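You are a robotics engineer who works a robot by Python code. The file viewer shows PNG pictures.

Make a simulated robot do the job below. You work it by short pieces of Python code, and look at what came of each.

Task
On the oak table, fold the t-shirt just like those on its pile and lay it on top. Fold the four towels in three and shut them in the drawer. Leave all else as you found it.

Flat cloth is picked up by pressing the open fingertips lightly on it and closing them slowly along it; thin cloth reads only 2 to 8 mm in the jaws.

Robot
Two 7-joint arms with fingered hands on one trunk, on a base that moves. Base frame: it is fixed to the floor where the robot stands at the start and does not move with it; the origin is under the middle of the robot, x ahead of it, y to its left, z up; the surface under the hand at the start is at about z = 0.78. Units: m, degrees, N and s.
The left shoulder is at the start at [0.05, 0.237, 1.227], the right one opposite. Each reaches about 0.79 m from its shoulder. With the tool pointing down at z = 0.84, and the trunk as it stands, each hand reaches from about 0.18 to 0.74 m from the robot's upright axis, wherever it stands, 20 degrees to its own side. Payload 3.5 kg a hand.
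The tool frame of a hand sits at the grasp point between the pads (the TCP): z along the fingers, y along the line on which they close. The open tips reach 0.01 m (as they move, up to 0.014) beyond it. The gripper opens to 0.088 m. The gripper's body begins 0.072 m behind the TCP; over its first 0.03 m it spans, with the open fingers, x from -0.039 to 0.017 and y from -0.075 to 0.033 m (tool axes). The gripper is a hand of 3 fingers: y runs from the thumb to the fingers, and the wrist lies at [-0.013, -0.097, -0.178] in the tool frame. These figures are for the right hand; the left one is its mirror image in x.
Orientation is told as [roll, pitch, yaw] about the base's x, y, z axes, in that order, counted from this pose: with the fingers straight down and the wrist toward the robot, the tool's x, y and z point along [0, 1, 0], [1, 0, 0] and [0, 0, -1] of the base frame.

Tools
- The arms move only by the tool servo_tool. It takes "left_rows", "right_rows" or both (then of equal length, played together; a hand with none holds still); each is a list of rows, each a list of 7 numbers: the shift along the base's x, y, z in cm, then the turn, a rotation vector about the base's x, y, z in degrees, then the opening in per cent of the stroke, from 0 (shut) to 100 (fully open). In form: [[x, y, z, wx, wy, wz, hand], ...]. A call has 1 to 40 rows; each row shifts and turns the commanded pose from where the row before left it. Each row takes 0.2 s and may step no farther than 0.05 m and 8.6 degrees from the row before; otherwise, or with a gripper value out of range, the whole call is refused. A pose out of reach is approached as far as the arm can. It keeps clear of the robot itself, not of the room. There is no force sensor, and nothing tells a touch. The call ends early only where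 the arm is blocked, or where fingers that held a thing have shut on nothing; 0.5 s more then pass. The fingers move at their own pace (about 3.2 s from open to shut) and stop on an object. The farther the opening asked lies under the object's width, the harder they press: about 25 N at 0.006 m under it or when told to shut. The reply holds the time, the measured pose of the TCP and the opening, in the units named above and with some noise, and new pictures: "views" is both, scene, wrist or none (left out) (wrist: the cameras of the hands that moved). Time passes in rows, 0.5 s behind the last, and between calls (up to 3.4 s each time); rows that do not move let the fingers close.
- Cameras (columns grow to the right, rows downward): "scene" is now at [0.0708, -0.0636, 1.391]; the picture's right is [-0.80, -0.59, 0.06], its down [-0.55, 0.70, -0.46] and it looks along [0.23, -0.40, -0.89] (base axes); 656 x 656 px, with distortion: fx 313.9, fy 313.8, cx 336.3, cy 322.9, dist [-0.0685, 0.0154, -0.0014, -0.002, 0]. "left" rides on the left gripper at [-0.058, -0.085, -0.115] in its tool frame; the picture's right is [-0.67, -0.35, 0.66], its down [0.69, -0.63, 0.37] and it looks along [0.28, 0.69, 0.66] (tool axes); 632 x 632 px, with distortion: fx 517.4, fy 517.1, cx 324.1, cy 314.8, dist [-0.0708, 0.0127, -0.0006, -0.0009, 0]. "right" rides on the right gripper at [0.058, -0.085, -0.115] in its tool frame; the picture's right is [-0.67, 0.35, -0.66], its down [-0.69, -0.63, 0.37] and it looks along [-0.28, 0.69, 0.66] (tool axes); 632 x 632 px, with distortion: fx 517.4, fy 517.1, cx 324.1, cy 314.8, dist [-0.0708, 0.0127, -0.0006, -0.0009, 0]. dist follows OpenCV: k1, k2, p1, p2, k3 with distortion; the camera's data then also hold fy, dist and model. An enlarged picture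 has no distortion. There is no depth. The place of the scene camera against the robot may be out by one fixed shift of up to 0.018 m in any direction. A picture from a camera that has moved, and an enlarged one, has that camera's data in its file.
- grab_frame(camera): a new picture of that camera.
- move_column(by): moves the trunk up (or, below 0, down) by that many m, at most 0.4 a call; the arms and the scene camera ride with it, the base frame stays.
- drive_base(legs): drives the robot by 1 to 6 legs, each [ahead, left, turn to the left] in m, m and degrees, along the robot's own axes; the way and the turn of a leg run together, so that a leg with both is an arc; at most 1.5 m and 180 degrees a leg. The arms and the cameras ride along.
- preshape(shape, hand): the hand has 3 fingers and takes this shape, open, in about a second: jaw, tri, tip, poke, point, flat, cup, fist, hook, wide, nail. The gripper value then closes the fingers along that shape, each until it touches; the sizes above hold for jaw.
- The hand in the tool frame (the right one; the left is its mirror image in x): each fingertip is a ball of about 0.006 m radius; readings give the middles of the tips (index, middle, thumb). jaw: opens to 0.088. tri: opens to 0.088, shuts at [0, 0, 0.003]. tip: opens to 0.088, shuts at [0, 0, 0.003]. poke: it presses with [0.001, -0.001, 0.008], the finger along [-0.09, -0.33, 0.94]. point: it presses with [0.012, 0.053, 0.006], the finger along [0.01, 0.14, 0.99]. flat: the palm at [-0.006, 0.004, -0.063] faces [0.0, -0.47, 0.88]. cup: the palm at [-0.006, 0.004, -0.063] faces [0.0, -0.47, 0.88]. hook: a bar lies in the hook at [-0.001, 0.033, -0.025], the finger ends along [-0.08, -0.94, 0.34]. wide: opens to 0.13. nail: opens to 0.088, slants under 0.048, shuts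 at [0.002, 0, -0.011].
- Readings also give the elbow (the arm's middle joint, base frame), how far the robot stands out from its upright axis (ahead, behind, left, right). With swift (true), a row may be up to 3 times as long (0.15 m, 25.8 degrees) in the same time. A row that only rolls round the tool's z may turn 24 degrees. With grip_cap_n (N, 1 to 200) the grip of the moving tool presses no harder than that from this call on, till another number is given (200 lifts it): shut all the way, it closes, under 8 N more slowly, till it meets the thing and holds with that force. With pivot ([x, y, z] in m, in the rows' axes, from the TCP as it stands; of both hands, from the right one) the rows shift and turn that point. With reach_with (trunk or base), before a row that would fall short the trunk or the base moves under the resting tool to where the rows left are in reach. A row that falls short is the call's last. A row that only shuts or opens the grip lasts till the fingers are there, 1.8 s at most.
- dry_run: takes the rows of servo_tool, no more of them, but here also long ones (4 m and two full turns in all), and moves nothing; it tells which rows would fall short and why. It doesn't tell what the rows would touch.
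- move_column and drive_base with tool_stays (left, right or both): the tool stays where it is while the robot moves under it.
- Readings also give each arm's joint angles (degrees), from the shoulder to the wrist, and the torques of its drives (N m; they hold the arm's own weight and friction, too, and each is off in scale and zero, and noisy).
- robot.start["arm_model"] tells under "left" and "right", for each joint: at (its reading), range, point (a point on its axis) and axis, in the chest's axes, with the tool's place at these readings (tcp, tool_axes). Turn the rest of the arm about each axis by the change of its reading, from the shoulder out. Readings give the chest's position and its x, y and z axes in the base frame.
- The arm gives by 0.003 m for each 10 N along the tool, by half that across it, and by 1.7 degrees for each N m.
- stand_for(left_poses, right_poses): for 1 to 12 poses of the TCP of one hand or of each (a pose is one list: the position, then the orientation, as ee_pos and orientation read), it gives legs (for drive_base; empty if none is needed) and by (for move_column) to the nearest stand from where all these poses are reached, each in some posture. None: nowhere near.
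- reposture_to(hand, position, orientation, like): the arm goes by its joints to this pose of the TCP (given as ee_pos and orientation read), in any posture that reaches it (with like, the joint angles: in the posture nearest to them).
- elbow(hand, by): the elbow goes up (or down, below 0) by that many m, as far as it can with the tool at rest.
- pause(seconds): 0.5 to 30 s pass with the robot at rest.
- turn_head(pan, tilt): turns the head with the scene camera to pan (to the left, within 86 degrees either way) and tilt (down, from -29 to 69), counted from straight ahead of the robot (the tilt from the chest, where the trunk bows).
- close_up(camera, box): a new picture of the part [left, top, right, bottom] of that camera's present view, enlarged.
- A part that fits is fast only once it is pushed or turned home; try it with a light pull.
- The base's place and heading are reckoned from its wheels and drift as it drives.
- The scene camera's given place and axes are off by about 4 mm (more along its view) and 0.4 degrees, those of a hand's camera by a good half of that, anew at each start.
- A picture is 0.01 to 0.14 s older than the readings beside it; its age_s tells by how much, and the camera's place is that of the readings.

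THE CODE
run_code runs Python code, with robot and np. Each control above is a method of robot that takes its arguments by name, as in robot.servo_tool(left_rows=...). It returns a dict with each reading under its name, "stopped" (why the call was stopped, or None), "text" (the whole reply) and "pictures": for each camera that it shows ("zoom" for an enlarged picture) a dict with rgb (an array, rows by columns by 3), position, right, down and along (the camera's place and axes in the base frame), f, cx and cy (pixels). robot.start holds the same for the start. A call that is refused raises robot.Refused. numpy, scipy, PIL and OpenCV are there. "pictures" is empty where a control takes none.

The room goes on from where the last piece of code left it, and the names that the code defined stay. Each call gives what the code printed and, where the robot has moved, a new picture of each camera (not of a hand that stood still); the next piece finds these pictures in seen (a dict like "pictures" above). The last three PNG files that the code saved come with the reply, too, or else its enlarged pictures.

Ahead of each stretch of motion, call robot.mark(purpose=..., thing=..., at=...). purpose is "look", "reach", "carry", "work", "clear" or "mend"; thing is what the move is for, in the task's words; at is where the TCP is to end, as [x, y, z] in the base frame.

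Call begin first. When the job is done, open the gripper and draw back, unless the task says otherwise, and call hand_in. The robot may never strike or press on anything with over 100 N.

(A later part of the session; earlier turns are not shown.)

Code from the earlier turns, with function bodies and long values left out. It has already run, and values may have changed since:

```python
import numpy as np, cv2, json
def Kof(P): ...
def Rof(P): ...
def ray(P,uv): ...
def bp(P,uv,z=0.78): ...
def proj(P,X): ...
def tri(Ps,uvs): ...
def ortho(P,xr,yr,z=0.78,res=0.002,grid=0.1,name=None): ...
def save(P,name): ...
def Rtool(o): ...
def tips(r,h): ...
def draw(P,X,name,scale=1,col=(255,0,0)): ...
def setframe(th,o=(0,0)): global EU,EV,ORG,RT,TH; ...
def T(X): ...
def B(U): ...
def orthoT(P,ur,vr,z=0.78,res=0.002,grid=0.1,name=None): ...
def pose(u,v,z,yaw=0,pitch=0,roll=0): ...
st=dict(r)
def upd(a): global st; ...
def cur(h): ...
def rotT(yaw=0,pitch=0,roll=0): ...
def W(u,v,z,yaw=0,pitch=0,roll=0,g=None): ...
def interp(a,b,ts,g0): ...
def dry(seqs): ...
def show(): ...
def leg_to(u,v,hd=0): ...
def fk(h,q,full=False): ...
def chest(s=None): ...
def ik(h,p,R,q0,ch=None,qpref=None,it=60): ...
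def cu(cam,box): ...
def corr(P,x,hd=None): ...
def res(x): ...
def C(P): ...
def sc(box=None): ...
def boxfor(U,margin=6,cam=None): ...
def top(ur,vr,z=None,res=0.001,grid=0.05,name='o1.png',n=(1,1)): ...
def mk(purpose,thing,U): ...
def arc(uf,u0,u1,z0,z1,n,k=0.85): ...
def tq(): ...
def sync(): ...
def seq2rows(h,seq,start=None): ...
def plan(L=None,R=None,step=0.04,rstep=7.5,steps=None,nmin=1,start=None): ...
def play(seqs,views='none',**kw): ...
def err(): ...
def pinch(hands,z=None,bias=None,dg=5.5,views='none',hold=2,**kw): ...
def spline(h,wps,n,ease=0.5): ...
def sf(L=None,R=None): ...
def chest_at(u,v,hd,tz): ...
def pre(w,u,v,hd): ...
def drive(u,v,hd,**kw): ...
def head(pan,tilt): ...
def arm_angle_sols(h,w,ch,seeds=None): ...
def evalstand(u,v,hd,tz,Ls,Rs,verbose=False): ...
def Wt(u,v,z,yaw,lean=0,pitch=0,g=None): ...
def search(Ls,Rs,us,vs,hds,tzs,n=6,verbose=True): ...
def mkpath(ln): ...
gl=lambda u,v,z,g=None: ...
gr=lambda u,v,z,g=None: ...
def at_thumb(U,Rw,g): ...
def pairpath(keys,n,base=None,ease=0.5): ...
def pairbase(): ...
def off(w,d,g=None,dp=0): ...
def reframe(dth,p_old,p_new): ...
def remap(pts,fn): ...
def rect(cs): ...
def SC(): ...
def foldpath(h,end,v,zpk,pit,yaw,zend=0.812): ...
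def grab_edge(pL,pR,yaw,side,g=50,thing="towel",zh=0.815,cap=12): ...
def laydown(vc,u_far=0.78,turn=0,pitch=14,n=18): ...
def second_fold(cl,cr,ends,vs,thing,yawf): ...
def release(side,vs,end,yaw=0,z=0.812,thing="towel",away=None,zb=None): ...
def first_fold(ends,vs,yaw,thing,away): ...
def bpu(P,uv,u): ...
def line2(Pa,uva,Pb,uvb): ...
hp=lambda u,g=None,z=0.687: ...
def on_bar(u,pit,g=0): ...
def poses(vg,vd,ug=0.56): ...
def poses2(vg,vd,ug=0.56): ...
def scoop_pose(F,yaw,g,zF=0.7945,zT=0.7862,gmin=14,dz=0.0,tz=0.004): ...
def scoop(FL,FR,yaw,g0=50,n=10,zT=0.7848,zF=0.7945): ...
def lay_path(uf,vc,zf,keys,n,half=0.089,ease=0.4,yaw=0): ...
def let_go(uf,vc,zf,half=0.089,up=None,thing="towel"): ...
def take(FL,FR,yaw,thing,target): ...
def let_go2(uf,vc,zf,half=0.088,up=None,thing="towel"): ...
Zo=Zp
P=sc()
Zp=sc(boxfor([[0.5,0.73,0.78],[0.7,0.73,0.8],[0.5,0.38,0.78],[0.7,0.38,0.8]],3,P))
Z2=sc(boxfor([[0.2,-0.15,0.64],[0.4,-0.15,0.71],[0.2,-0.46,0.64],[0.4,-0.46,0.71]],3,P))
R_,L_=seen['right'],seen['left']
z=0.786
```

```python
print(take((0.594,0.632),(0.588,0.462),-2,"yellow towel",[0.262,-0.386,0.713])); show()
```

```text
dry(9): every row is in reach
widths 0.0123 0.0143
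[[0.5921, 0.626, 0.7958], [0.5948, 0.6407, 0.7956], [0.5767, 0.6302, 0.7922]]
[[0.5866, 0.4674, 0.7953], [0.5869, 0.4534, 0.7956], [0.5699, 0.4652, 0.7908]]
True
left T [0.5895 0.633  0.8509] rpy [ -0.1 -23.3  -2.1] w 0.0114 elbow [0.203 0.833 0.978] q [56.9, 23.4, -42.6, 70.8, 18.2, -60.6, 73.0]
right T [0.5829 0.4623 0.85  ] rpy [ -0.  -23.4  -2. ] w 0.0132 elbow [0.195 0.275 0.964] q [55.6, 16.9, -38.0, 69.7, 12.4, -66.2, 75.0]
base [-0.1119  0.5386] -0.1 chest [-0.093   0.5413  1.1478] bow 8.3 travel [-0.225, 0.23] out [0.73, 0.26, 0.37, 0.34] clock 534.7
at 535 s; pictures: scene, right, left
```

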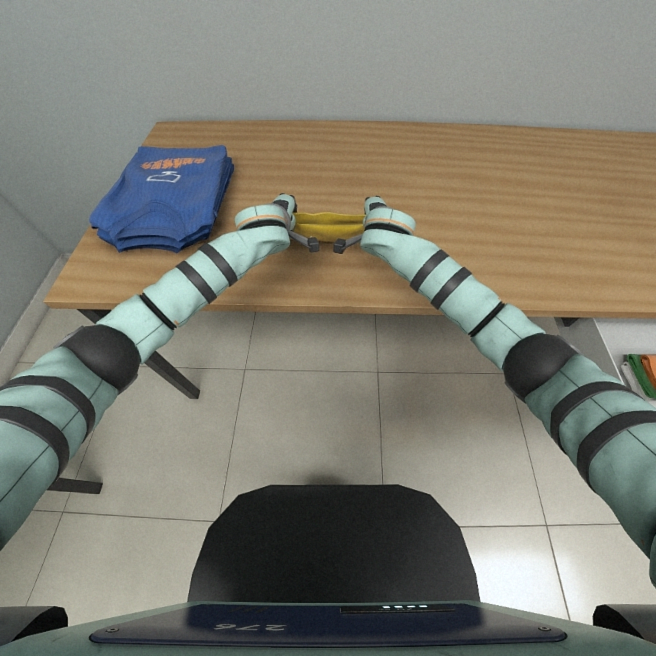

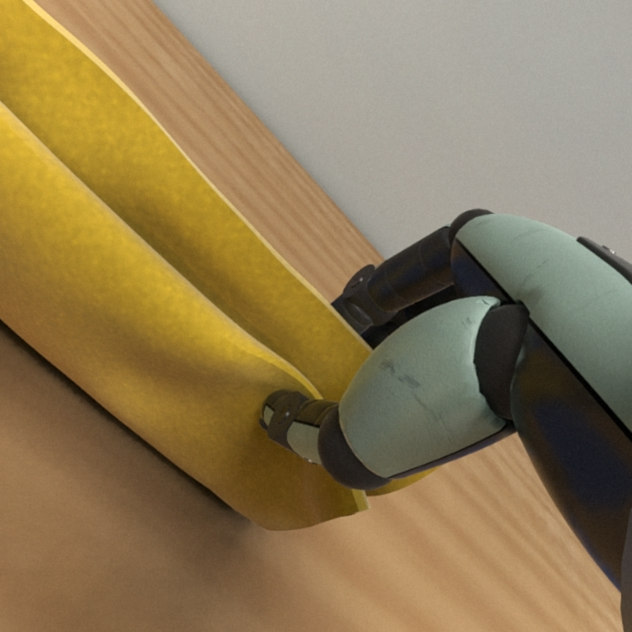

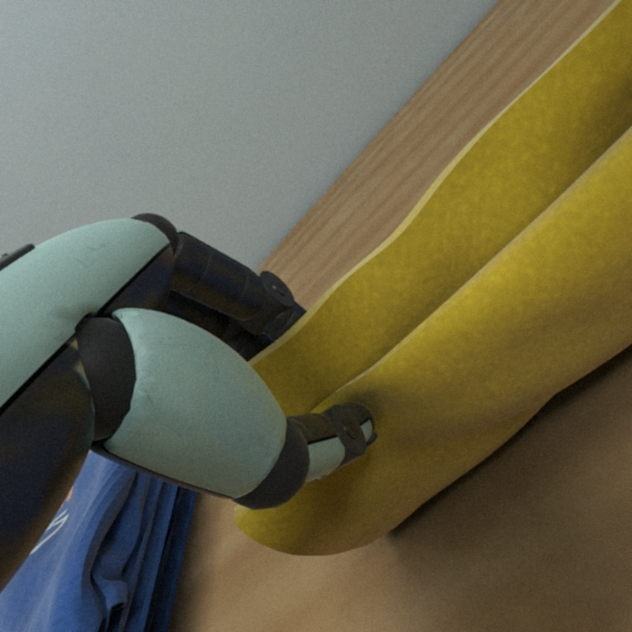

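```python
vd=-0.298
Ls=[W(0.35,vd+0.088,0.88,0,-23),W(0.345,vd+0.088,0.78,0,-23),W(0.262,vd+0.088,0.71,0,-5)]
Rs=[W(0.35,vd-0.088,0.88,0,-23),W(0.345,vd-0.088,0.78,0,-23),W(0.262,vd-0.088,0.71,0,-5),W(0.08,-0.33,0.785,0,-25),W(0.075,-0.32,0.725,0,-35),W(0.41,-0.32,0.725,0,-48)]
o=search(Ls,Rs,[-0.22,-0.24,-0.26],[-0.12,-0.16,-0.2,-0.24],[0],[-0.068],n=12)
```

```text
[(17, -0.26, -0.24, 0, -0.068), (15, -0.24, -0.24, 0, -0.068), (14, -0.22, -0.24, 0, -0.068), (14, -0.26, -0.2, 0, -0.068), (12, -0.24, -0.2, 0, -0.068), (11, -0.22, -0.2, 0, -0.068), (11, -0.26, -0.16, 0, -0.068), (10, -0.24, -0.16, 0, -0.068), (10, -0.26, -0.12, 0, -0.068), (9, -0.24, -0.12, 0, -0.068), (8, -0.22, -0.16, 0, -0.068), (7, -0.22, -0.12, 0, -0.068)]
left [ 0.35 -0.21  0.88] [ 70.  31. -70.  92.  33. -88. 111.] elbow [0.09 0.07 1.04] 54
left [ 0.34 -0.21  0.78] [ 60.  24. -72.  80.  17. -76. 111.] elbow [0.06 0.05 0.98] 47
left [ 0.26 -0.21  0.71] [ 57.  24. -76.  84.  33. -80. 110.] elbow [0.05 0.06 0.97] 47
right [ 0.35 -0.39  0.88] [ 45.  38. -41. 102.  26. -79.  83.] elbow [ 0.01 -0.62  0.97] 44
right [ 0.34 -0.39  0.78] [ 50.  41. -64.  91.  13. -66. 103.] elbow [ 0.02 -0.62  0.98] 55
right [ 0.26 -0.39  0.71] [ 33.  33. -47.  94.  25. -73.  81.] elbow [-0.04 -0.61  0.92] 52
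right [ 0.08 -0.33  0.78] [-16.  10. -42. 129. -29. -64.  62.] elbow [-0.31 -0.51  0.86] 17
right [ 0.07 -0.32  0.72] [  20.   33.  -83.  113.  -25. -103.  129.] elbow [-0.13 -0.61  0.88] 33
right [ 0.41 -0.32  0.72] [ 50.  11. -63.  41. -50. -54. 141.] elbow [ 0.02 -0.47  0.93] 31
at 535 s; pictures: none, as the robot has not moved
```

```python
sync()
pb=pairbase()
s=pairpath([[0.57,0.535,0.893,0.5,0],[0.492,0.485,0.903,2,0]],9,pb,ease=0.7)
if dry(s):
    a=play(s)
    a=drive(-0.25,-0.24,0); show()
    P=sc(); Zp=sc(boxfor([[0.2,-0.1,0.65],[0.45,-0.1,0.85],[0.2,-0.48,0.65],[0.45,-0.48,0.85]],3,P)); save(Zp,'z.png')
```

```text
dry(9): every row is in reach
left T [ 0.3537 -0.2053  0.9032] rpy [  0.  -23.5  -0.5] w 0.0114 elbow [0.04  0.035 0.939] q [49.8, 16.3, -39.2, 96.3, 19.2, -93.2, 82.7]
right T [ 0.3507 -0.3759  0.9031] rpy [  0.1 -23.2  -0.6] w 0.0132 elbow [-0.003 -0.578  0.932] q [40.9, 28.9, -29.9, 105.8, 25.7, -85.5, 72.1]
base [-0.2486 -0.2274] -1.1 chest [-0.2325 -0.228   1.1472] bow 8.3 travel [-0.224, 0.23] out [0.64, 0.26, 0.34, 0.42] clock 541.8
at 542 s; pictures: scene, right, left, z.png
```

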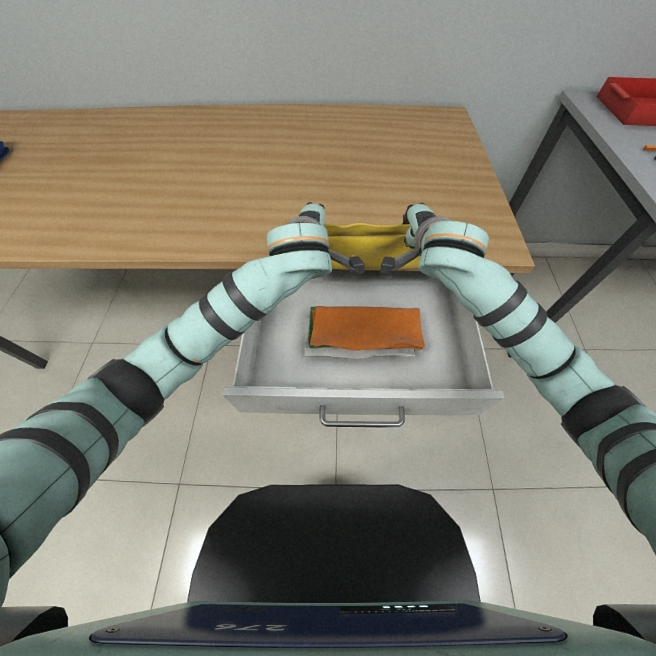

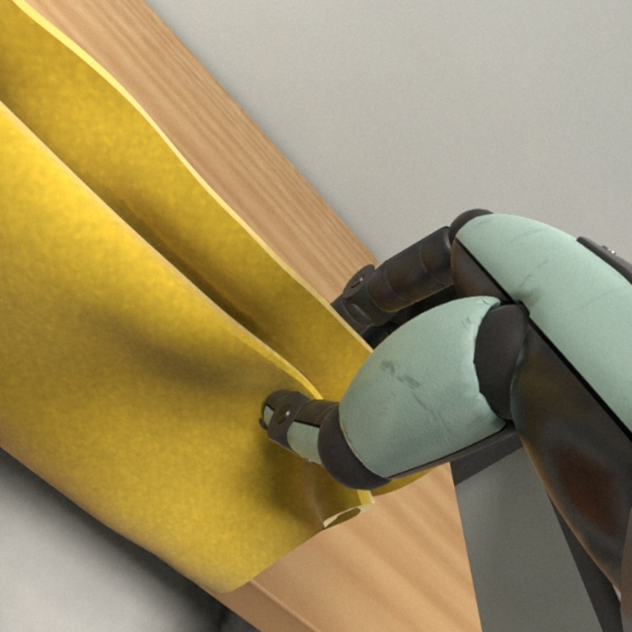

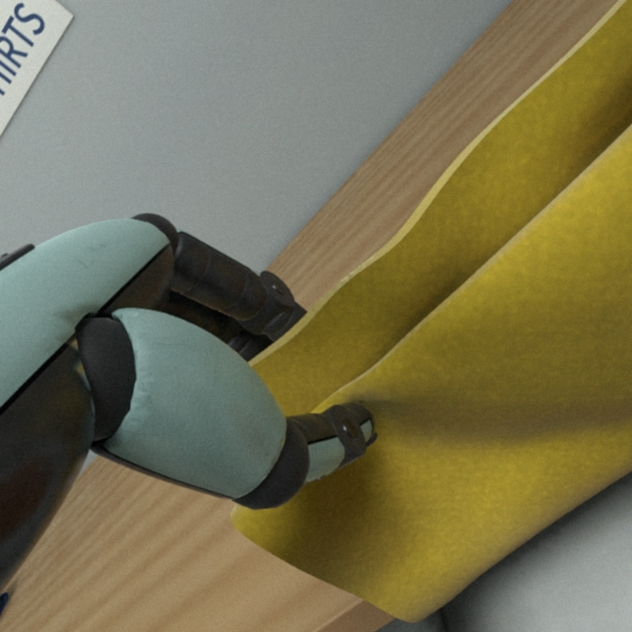

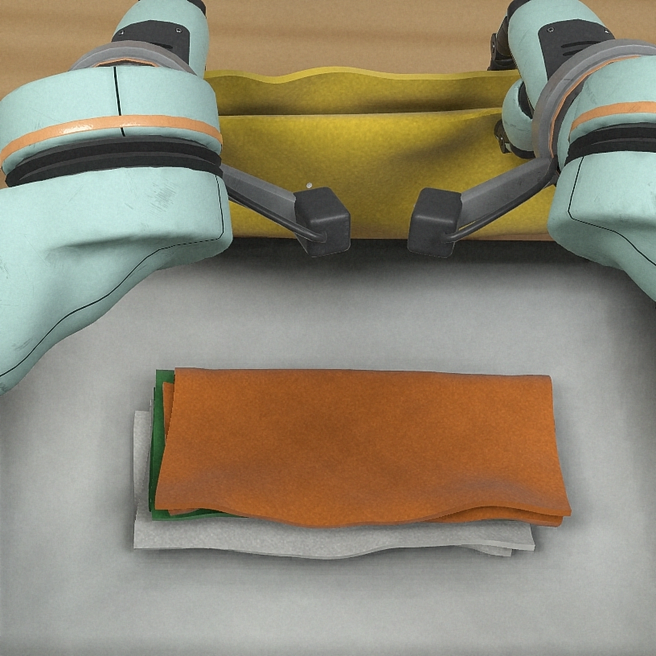

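```python
print('orange',T(bp(Zp,[(175,368),(551,376),(156,509),(571,514),(330,526)],0.692)).round(3).tolist())
for uv1,uv2 in (((166,274),(175,368)),((562,283),(551,376)),((135,441),(156,509)),((578,450),(571,514)),((117,472),(134,547))):
    X,e=tri([Zo,Zp],[uv1,uv2]); print(T(X).round(3),np.round(e,4))
print('table edge',T(bp(P,[(100,262),(250,264),(500,266)],0.78)).round(3).tolist())
Zf=sc(boxfor([[0.03,0.0,0.62],[0.15,0.0,0.75],[0.03,-0.58,0.62],[0.15,-0.58,0.75]],3,P)); save(Zf,'z.png')
```

```text
orange [[0.342, -0.19, 0.692], [0.331, -0.442, 0.692], [0.236, -0.181, 0.692], [0.228, -0.439, 0.692], [0.223, -0.288, 0.692]]
[ 0.345 -0.189  0.69 ] [0.0015 0.0015]
[ 0.352 -0.449  0.662] [0.0026 0.0026]
[ 0.232 -0.18   0.701] [0.0011 0.0011]
[ 0.234 -0.441  0.681] [0.0013 0.0013]
[ 0.227 -0.163  0.658] [0.0007 0.0007]
table edge [[0.42, 0.322, 0.78], [0.402, -0.043, 0.78], [0.387, -0.62, 0.78]]
at 542 s; pictures: z.png
```

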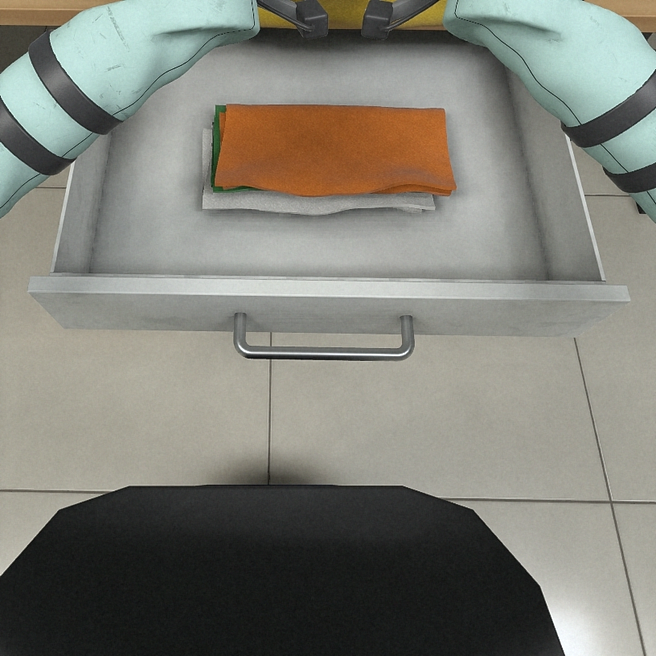

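```python
sync()
keys=[[0.084,0.14,-23],[0.083,0.088,-23],[0.075,0.064,-22],[0.05,0.046,-20],[0.02,0.022,-17],[0,0,-15]]
s={}
for h,sg in(('left',1),('right',-1)):
    s[h]=spline(h,[[0.259+sg*0.002+k[0],-0.302+sg*0.0865,0.714+k[1],-1.3,k[2]] for k in keys],20,0.4)
if dry(s):
    mk("carry","yellow towel",[0.257,-0.388,0.714])
    a=play(s); show()
    P=sc(); Zp=sc(boxfor([[0.2,-0.1,0.65],[0.45,-0.1,0.7],[0.2,-0.48,0.65],[0.45,-0.48,0.7]],3,P)); save(Zp,'z.png')
```

```text
dry(20): every row is in reach
left T [ 0.2607 -0.216   0.7145] rpy [  0.1 -15.1  -1.6] w 0.011 elbow [-0.033  0.043  0.883] q [34.2, 14.6, -52.9, 88.2, 3.8, -79.0, 91.4]
right T [ 0.257  -0.388   0.7142] rpy [ -0.  -15.1  -1.4] w 0.0119 elbow [-0.098 -0.589  0.883] q [22.0, 28.6, -39.9, 99.8, 6.2, -67.8, 77.6]
base [-0.2486 -0.2271] -1.1 chest [-0.2334 -0.2288  1.1474] bow 8.2 travel [-0.224, 0.23] out [0.55, 0.26, 0.34, 0.43] clock 546.2
at 546 s; pictures: scene, right, left, z.png
```

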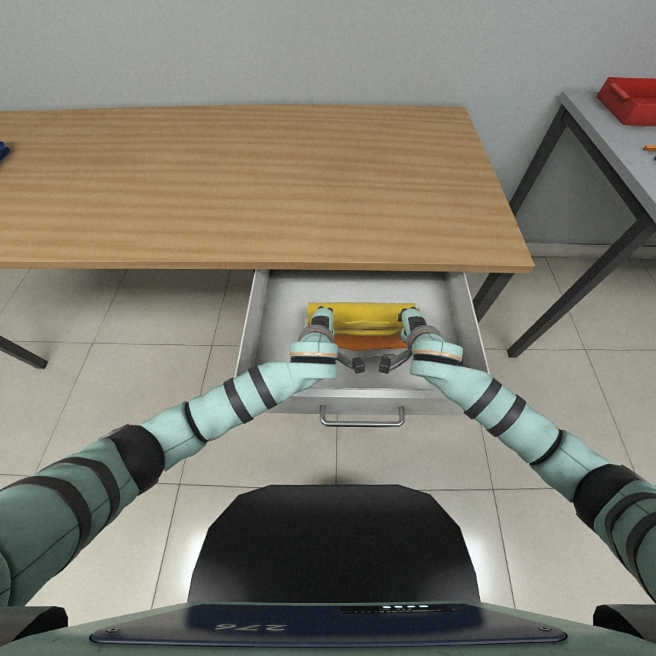

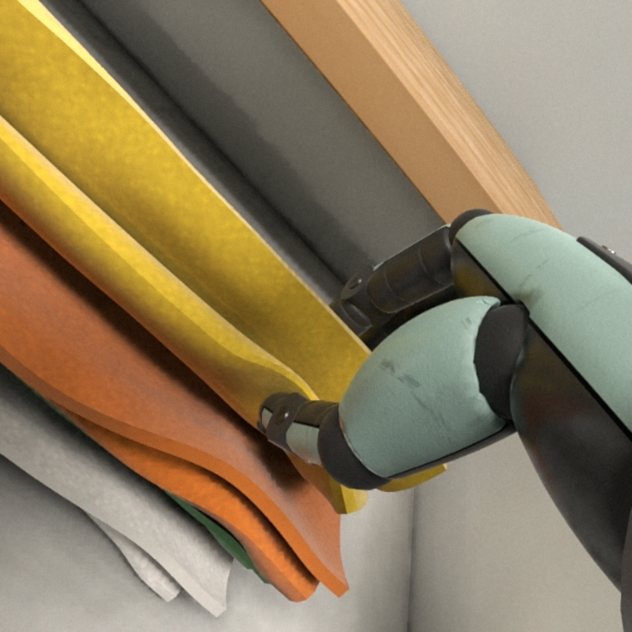

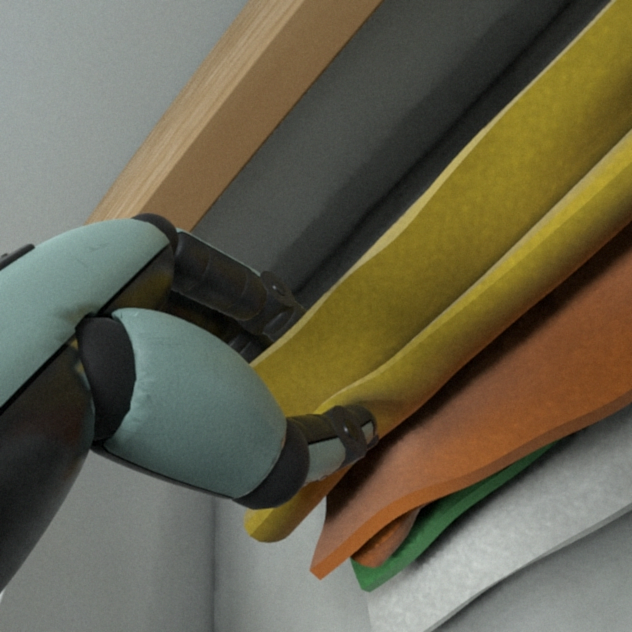

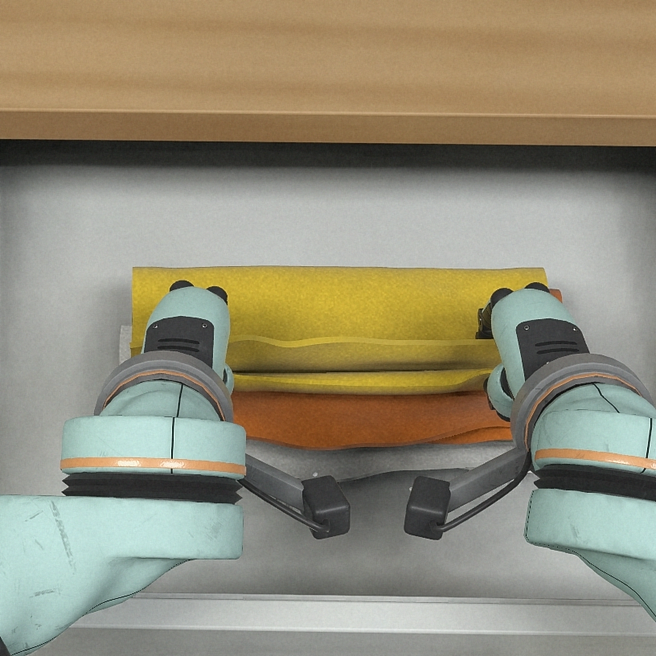

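```python
w={}
for h,sg in(('left',1),('right',-1)):
    v=-0.302+sg*0.0865; uf=0.259+sg*0.002; zf=0.714; y=-1.3
    w[h]=[W(uf-0.002,v,zf,y,-14,g=14),W(uf-0.017,v,zf,y,-7,g=44),W(uf-0.035,v,zf+0.005,y,-3,g=46),W(uf-0.054,v,zf+0.014,y,0,g=48),W(uf-0.065,v,zf+0.055,y,-5,g=48)]
w['left']+=[W(0.19,-0.14,0.83,-1,-8,g=50),W(0.2,-0.02,0.86,-1,-10,g=50)]
w['right']+=[W(0.13,-0.36,0.79,-1,-16,g=28),W(0.07,-0.33,0.782,-1,-27,g=5)]
s=plan(L=w['left'],R=w['right'],steps=[0.004,0.003,0.008,0.01,0.025,0.025,0.03])
if dry(s):
    mk("clear","yellow towel",[0.07,-0.33,0.782]); play(s); show()
    P=sc(); Zp=sc(boxfor([[0.2,-0.1,0.65],[0.45,-0.1,0.7],[0.2,-0.48,0.65],[0.45,-0.48,0.7]],3,P)); save(Zp,'z.png')
```

```text
dry(23): every row is in reach
left T [ 0.2001 -0.02    0.8606] rpy [-0.  -9.9 -1.2] w 0.0431 elbow [-0.109  0.188  0.911] q [16.7, 39.7, -21.0, 133.0, 42.3, -100.5, 74.7]
right T [ 0.0711 -0.3302  0.7821] rpy [  0.  -27.1  -1.2] w 0.0029 elbow [-0.223 -0.597  0.87 ] q [0.6, 29.8, -59.9, 131.1, -25.0, -88.1, 94.4]
base [-0.2486 -0.2271] -1.1 chest [-0.2346 -0.2279  1.1475] bow 8.2 travel [-0.224, 0.23] out [0.5, 0.26, 0.49, 0.44] clock 552.0
at 552 s; pictures: scene, right, left, z.png
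```

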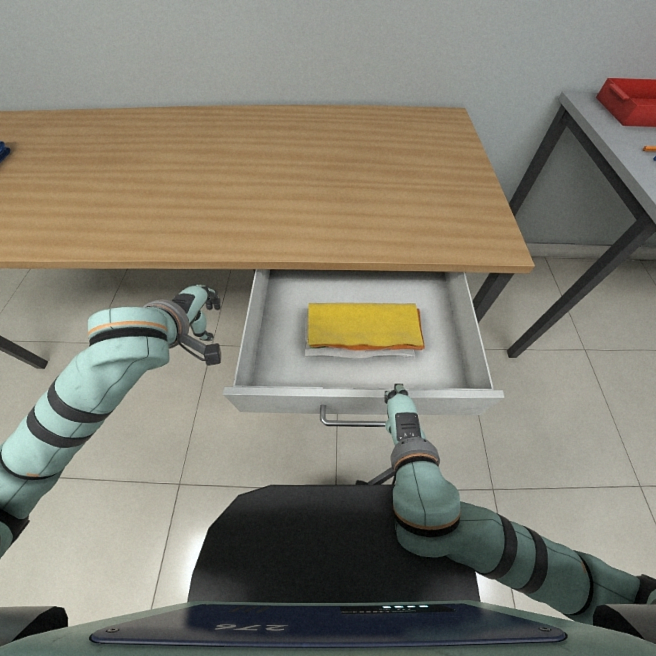

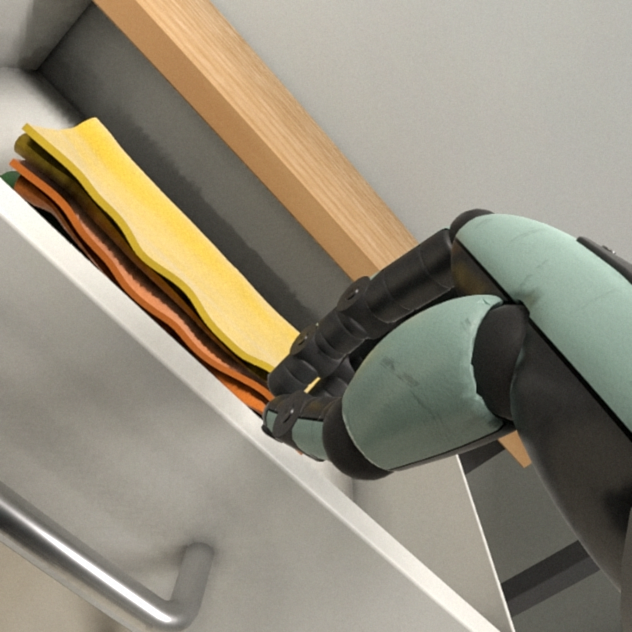

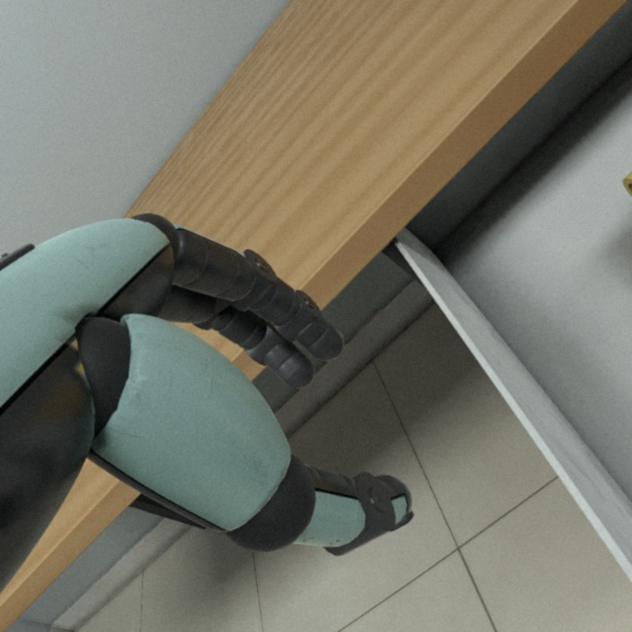

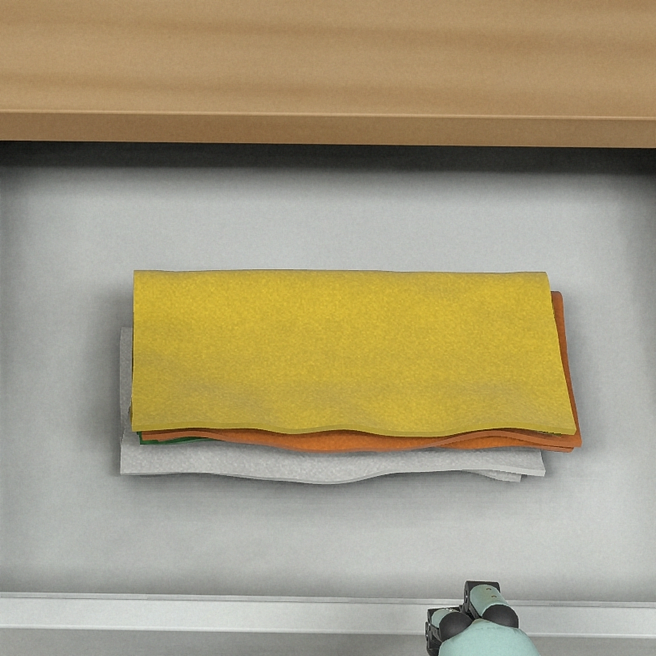

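```python
R_,L_=seen['right'],seen['left']
for uv1,uv2 in (((131,429),(27,124)),((134,270),(97,118))):
    X,e=tri([Zp,R_],[uv1,uv2]); print('yellow',T(X).round(3),np.round(e,4))
print('front top outer edge',T(bp(R_,[(0,215),(200,390),(400,575),(460,630)],0.749)).round(4).tolist())
print('bar',T(bp(R_,[(0,508),(140,603)],0.691)).round(4).tolist())
print('table lower edge R',T(bp(R_,[(95,0),(230,152),(350,278)],0.752)).round(4).tolist())
print('table lower edge L',T(bp(L_,[(630,8),(400,235),(10,618)],0.752)).round(4).tolist())
print('table upper edge R',T(bp(R_,[(140,0),(380,268)],0.777)).round(4).tolist())
Zr=cu('right',[0,0,400,400]); save(Zr,'zr.png')
```

```text
yellow [ 0.223 -0.177  0.721] [0.0005 0.0005]
yellow [ 0.338 -0.174  0.712] [0.0004 0.0004]
front top outer edge [[0.0982, -0.2285, 0.749], [0.0975, -0.3122, 0.749], [0.0874, -0.4219, 0.749], [0.0832, -0.4621, 0.749]]
bar [[0.0626, -0.2894, 0.691], [0.0617, -0.3462, 0.691]]
table lower edge R [[0.4327, -0.089, 0.752], [0.4021, -0.254, 0.752], [0.4043, -0.4101, 0.752]]
table lower edge L [[0.3965, -0.252, 0.752], [0.4084, -0.0528, 0.752], [0.4465, 0.5554, 0.752]]
table upper edge R [[0.4516, -0.1094, 0.777], [0.4207, -0.4269, 0.777]]
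at 552 s; pictures: zr.png
```

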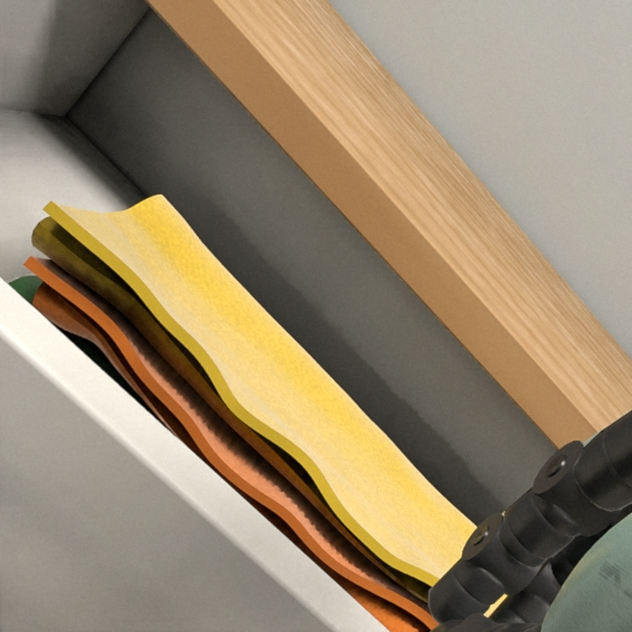

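```python
s1=plan(R=[W(0.068,-0.32,0.745,-1.3,-33,g=0),W(0.074,-0.315,0.724,-1.3,-38,g=0),W(0.085,-0.315,0.722,-1.3,-40,g=0)],steps=[0.02,0.012,0.006])
n=22; t=np.arange(1,n+1)/n; t=0.25*t+0.75*(3*t**2-2*t**3)
s2={'right':s1['right']+[W(0.085+0.301*x,-0.315-0.007*x,0.722,-1.3,-40-10*x,g=0) for x in t]}
if dry(s2):
    mk("reach","drawer",[0.085,-0.315,0.722]); play(s1,grip_cap_n=25)
    mk("work","drawer",[0.396,-0.322,0.722]); a=play({'right':s2['right'][len(s1['right']):]}); show(); print(st['right_joint torques'])
    P=sc(); Zp=sc(boxfor([[0.3,0.02,0.62],[0.45,0.02,0.8],[0.3,-0.6,0.62],[0.45,-0.6,0.8]],3,P)); save(Zp,'z.png')
```

```text
dry(28): every row is in reach
left T [ 0.2    -0.0198  0.8605] rpy [-0.  -9.9 -1.2] w 0.0431 elbow [-0.109  0.188  0.911] q [16.6, 39.7, -21.0, 133.2, 42.3, -100.7, 74.8]
right T [ 0.3858 -0.3215  0.7217] rpy [ -0.  -50.2  -1.2] w 0.0 elbow [-0.008 -0.491  0.903] q [41.9, 13.2, -56.5, 53.0, -55.6, -56.8, 136.1]
base [-0.2486 -0.2271] -1.1 chest [-0.2336 -0.2275  1.1473] bow 8.2 travel [-0.224, 0.23] out [0.65, 0.26, 0.49, 0.34] clock 558.6
[14.86, 0.64, 2.96, 3.79, -0.37, -0.3, 0.05]
at 559 s; pictures: scene, right, z.png
```

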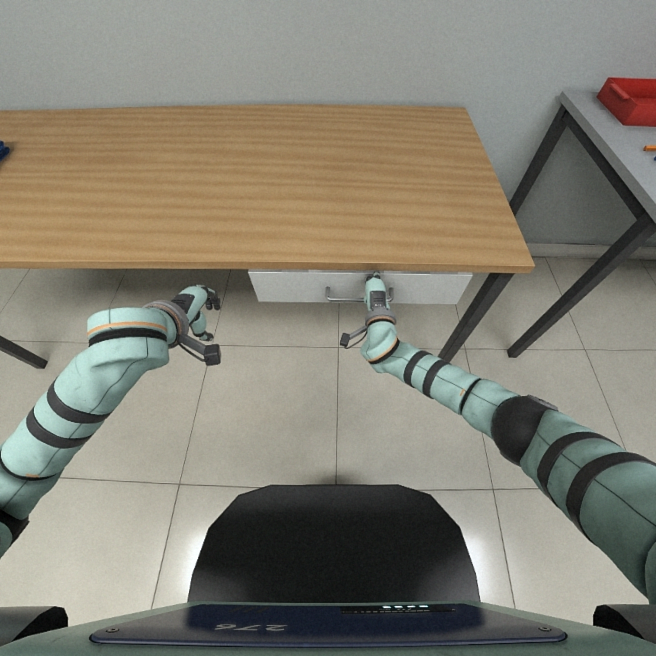

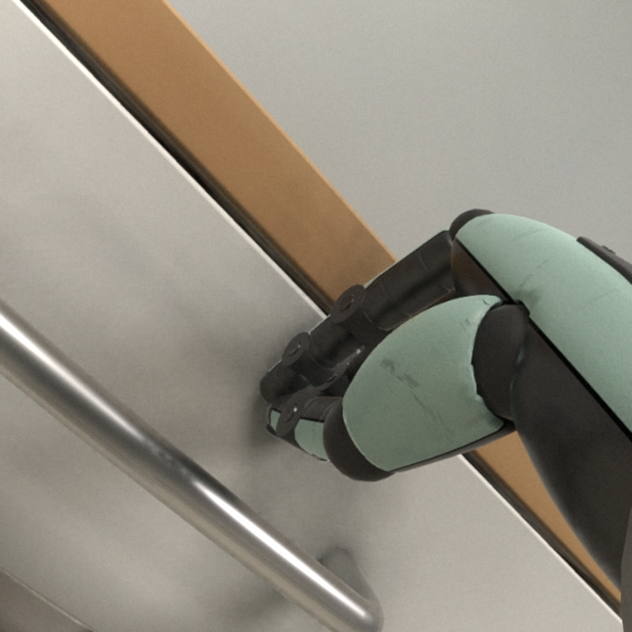

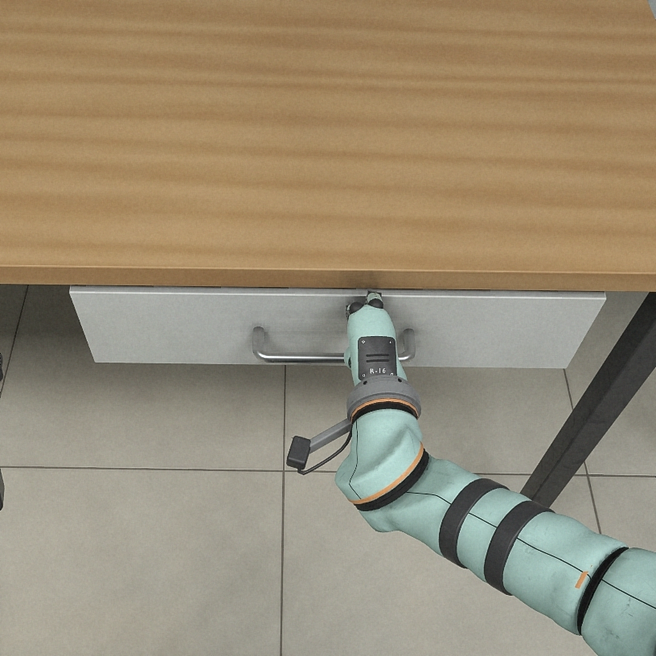

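```python
Zq=sc(boxfor([[0.39,-0.1,0.72],[0.42,-0.1,0.79],[0.39,-0.2,0.72],[0.42,-0.2,0.79]],3,P)); save(Zq,'z0.png')
s=plan(R=[W(0.395,-0.3222,0.722,-1.3,-50,g=0)],step=0.002)
a=play(s); show(); print(st['right_joint torques'], tips(st,'right').shape, T(tips(st,'right')).round(4).tolist())
Zq2=sc(boxfor([[0.39,-0.1,0.72],[0.42,-0.1,0.79],[0.39,-0.2,0.72],[0.42,-0.2,0.79]],3,P)); save(Zq2,'z1.png')
```

```text
left T [ 0.1997 -0.0199  0.8607] rpy [ -0.  -10.   -1.1] w 0.0431 elbow [-0.109  0.188  0.911] q [16.6, 39.7, -21.0, 133.2, 42.3, -100.7, 74.8]
right T [ 0.3951 -0.3218  0.7218] rpy [ -0.  -50.2  -1.2] w 0.0 elbow [-0.001 -0.484  0.907] q [43.6, 12.2, -56.7, 49.4, -56.5, -55.8, 137.9]
base [-0.2486 -0.2271] -1.1 chest [-0.2339 -0.2277  1.1473] bow 8.2 travel [-0.224, 0.23] out [0.66, 0.26, 0.49, 0.33] clock 559.9
[14.03, 0.32, 2.61, 3.58, -0.39, -0.26, 0.12] (3, 3) [[0.3985, -0.3166, 0.721], [0.3964, -0.3319, 0.7207], [0.3928, -0.3225, 0.7182]]
at 560 s; pictures: scene, right, z0.png, z1.png
```

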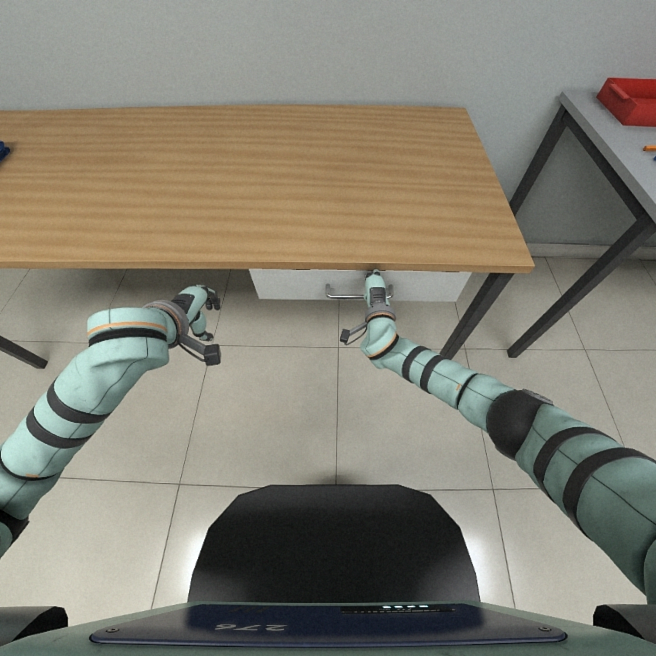

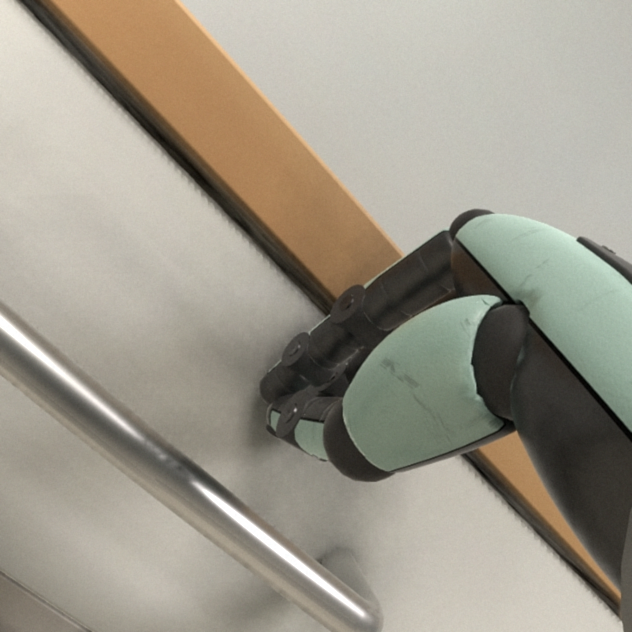

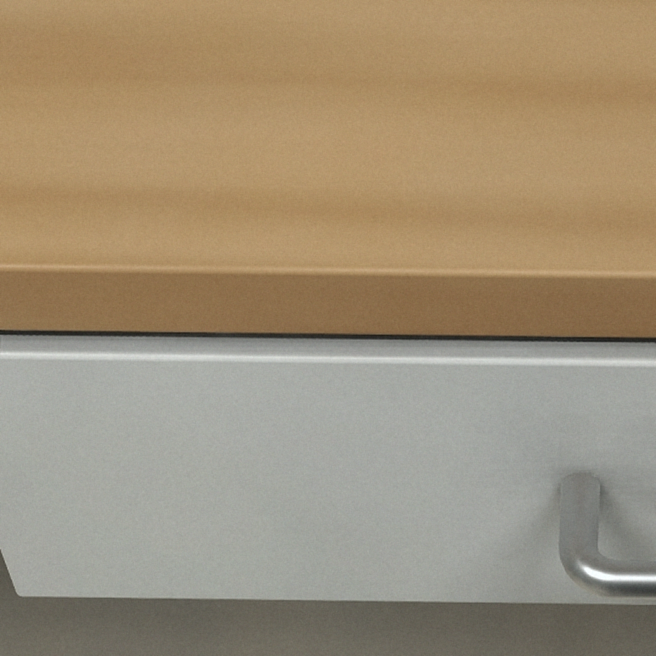

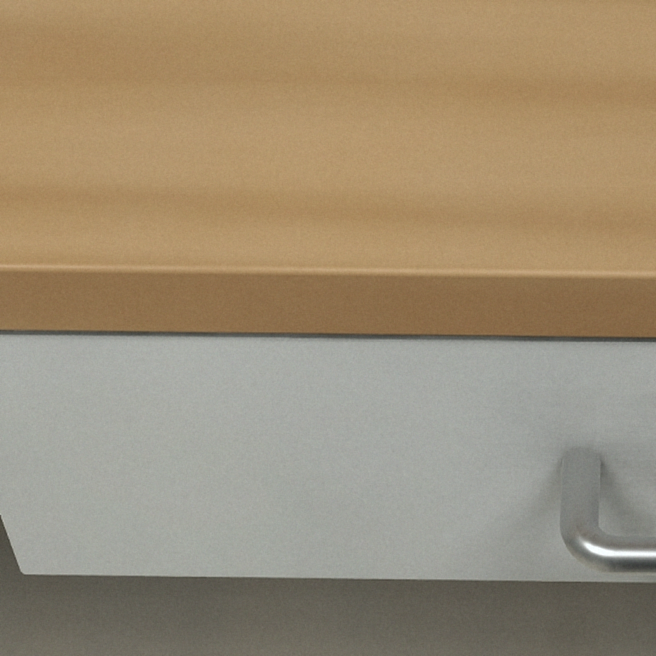

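```python
s=plan(R=[W(0.400,-0.3223,0.722,-1.3,-50,g=0)],step=0.0017)
a=play(s); show(); print(st['right_joint torques'], T(tips(st,'right')).round(4).tolist())
Zq3=sc(boxfor([[0.39,-0.1,0.72],[0.42,-0.1,0.79],[0.39,-0.2,0.72],[0.42,-0.2,0.79]],3,P)); save(Zq3,'z1.png')
```

```text
left T [ 0.1991 -0.0198  0.861 ] rpy [ -0.  -10.   -1.1] w 0.0431 elbow [-0.109  0.188  0.911] q [16.7, 39.7, -21.0, 133.0, 42.3, -100.6, 74.7]
right T [ 0.3963 -0.3219  0.7226] rpy [  0.2 -50.4  -1.5] w 0.0 elbow [-0.    -0.481  0.908] q [44.1, 11.8, -56.7, 48.3, -56.9, -55.6, 138.8]
base [-0.2487 -0.2272] -1.1 chest [-0.2356 -0.2275  1.1473] bow 8.1 travel [-0.224, 0.23] out [0.66, 0.26, 0.49, 0.32] clock 561.0
[17.29, 1.05, 3.59, 2.62, -0.5, -0.36, 0.11] [[0.3991, -0.3154, 0.7211], [0.3957, -0.3313, 0.7202], [0.3929, -0.3234, 0.7181]]
at 561 s; pictures: scene, z1.png
```

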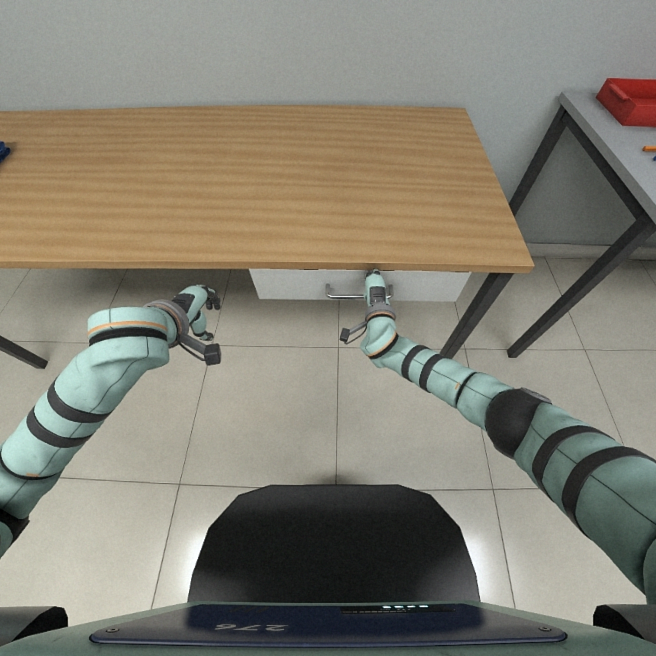

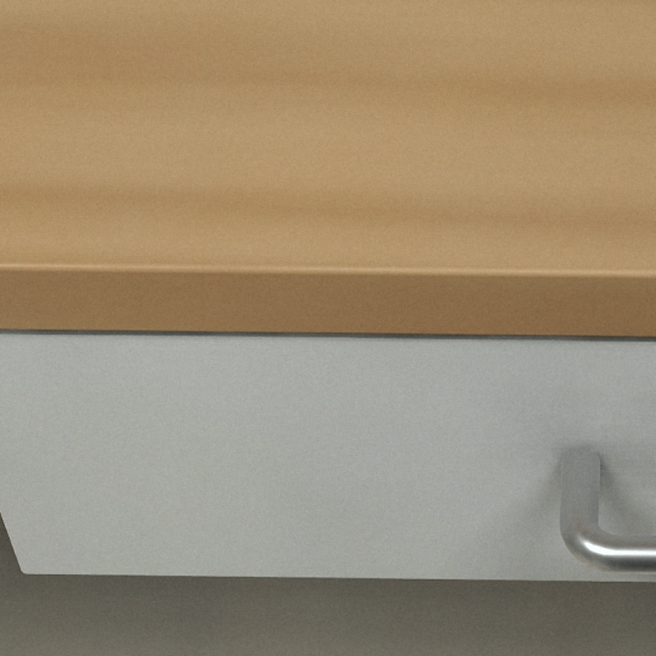

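```python
s=plan(R=[W(0.37,-0.322,0.735,-1.3,-47,g=0),W(0.30,-0.35,0.79,-1,-30,g=20),W(0.2,-0.42,0.86,-1,-10,g=50)],steps=[0.016,0.025,0.025])
if dry(s):
    mk("clear","drawer",[0.2,-0.42,0.86]); a=play(s); show()
    P=sc(); Zq=sc(boxfor([[0.3,0.02,0.62],[0.45,0.02,0.8],[0.3,-0.6,0.62],[0.45,-0.6,0.8]],3,P)); save(Zq,'z0.png')
    mk("look","t-shirt pile",[0.2,-0.42,0.86]); head(35,35)
    P=sc(); Zs=sc(boxfor([[0.5,0.8,0.78],[1.0,0.8,0.86],[0.5,1.2,0.78],[1.0,1.2,0.86]],3,P)); save(Zs,'z1.png')
```

```text
dry(13): every row is in reach
left T [ 0.1999 -0.0204  0.8606] rpy [ 0.1 -9.9 -1.2] w 0.0431 elbow [-0.109  0.188  0.91 ] q [16.7, 39.7, -20.9, 133.2, 42.4, -100.7, 74.8]
right T [ 0.2001 -0.4203  0.8602] rpy [  0.  -10.1  -0.8] w 0.042 elbow [-0.09  -0.647  0.921] q [23.6, 41.0, -29.7, 131.6, 41.7, -103.8, 84.0]
base [-0.2486 -0.2271] -1.1 chest [-0.2339 -0.2283  1.1472] bow 8.2 travel [-0.224, 0.23] out [0.5, 0.26, 0.49, 0.49] clock 564.1
at 565 s; pictures: scene, right, z0.png, z1.png
```

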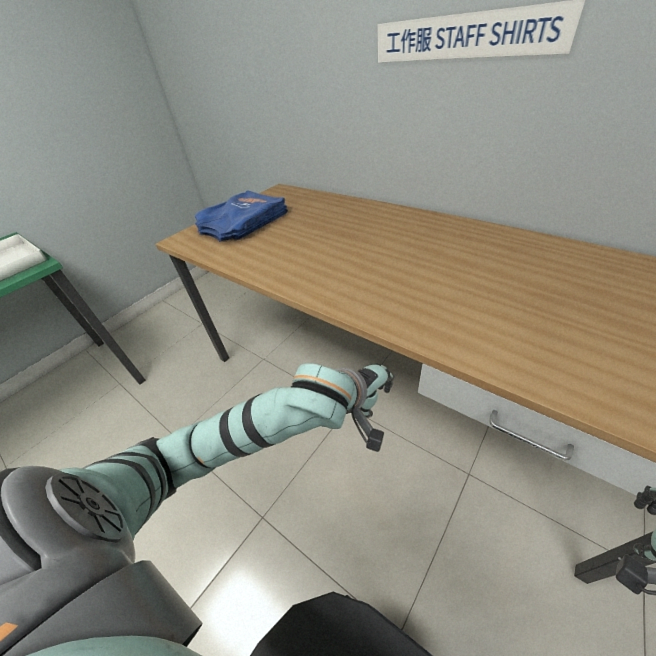

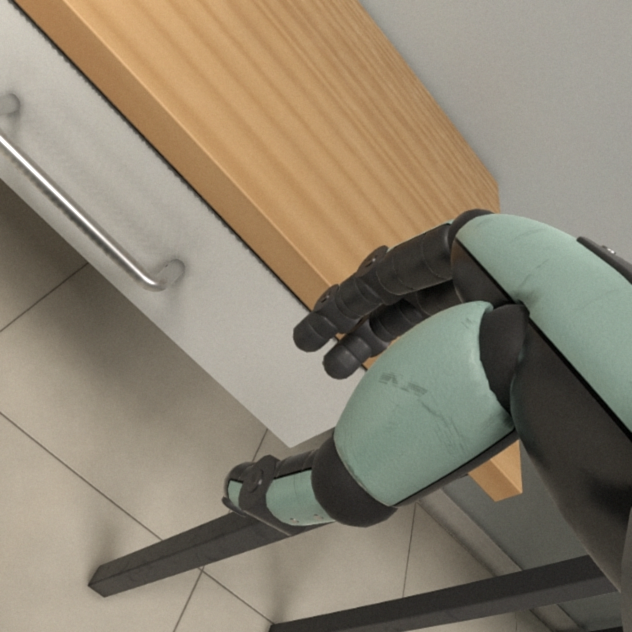

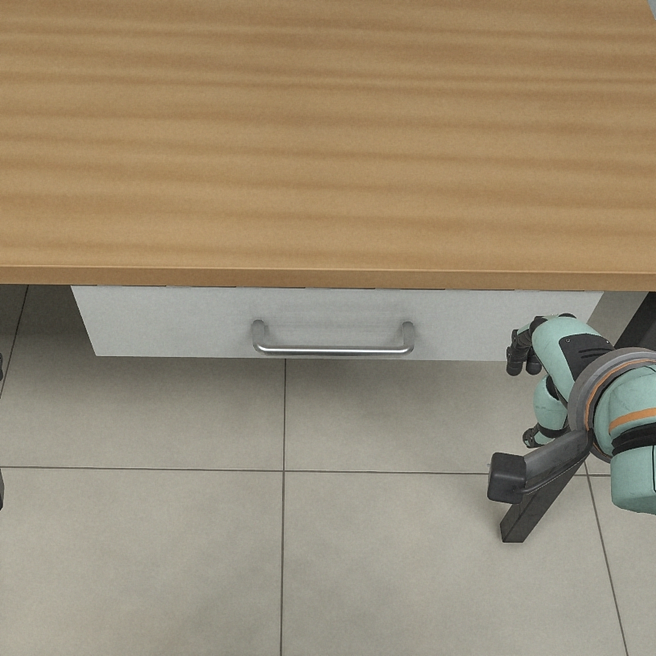

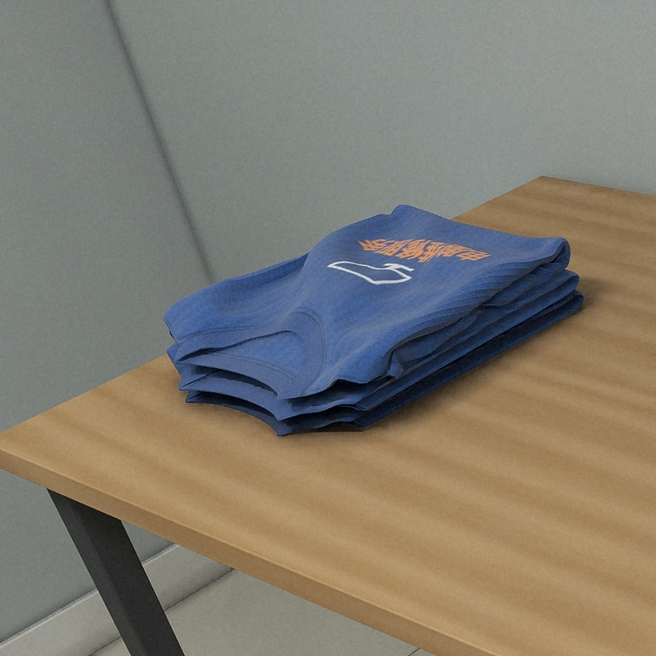

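```python
def on_plane(P,uv,axis,val):
    v=ray(P,uv)[0]@RT; p=T(P['position']); t=(val-p[axis])/v[axis]; return (p+v*t).round(3)
print('bottom far right',T(bp(Zs,(583,308),0.782)).round(3),'near right',T(bp(Zs,(365,430),0.782)).round(3),'near left',T(bp(Zs,(186,403),0.782)).round(3))
vr=T(bp(Zs,(583,308),0.782))[0,1]
for name,uv in (('2nd shirt top, far right',(575,275)),('top far right',(562,239)),('top mid right',(480,300)),('top near right',(385,352))):
    print(name,on_plane(Zs,uv,1,vr+0.008))
for name,uv in (('far left',(400,206)),('hump',(335,233)),('left near',(172,308))):
    print(name,[on_plane(Zs,uv,1,vr+d).tolist() for d in(0.17,0.21,0.25,0.28)])
Zs2=sc(boxfor([[0.55,0.85,0.78],[0.93,0.85,0.86],[0.55,1.13,0.78],[0.93,1.13,0.86]],1,P)); save(Zs2,'z1.png')
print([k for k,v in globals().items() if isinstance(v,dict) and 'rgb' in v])
```

```text
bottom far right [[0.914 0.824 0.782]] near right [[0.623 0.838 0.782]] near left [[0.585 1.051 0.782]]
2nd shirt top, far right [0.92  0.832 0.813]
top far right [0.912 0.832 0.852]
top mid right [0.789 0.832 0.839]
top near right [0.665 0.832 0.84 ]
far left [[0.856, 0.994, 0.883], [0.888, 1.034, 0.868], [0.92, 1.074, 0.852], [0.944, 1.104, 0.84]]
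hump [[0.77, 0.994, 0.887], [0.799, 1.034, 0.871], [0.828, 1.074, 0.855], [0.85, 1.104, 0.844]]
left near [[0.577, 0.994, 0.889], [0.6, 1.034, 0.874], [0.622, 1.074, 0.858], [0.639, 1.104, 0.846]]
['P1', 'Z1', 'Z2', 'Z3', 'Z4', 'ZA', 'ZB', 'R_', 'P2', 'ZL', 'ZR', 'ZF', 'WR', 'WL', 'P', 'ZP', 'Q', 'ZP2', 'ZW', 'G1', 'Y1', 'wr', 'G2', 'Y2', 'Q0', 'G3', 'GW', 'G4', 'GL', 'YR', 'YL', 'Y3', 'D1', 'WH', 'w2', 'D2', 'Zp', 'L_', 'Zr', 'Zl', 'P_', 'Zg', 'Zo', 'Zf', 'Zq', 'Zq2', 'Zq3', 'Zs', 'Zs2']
at 565 s; pictures: z1.png
```

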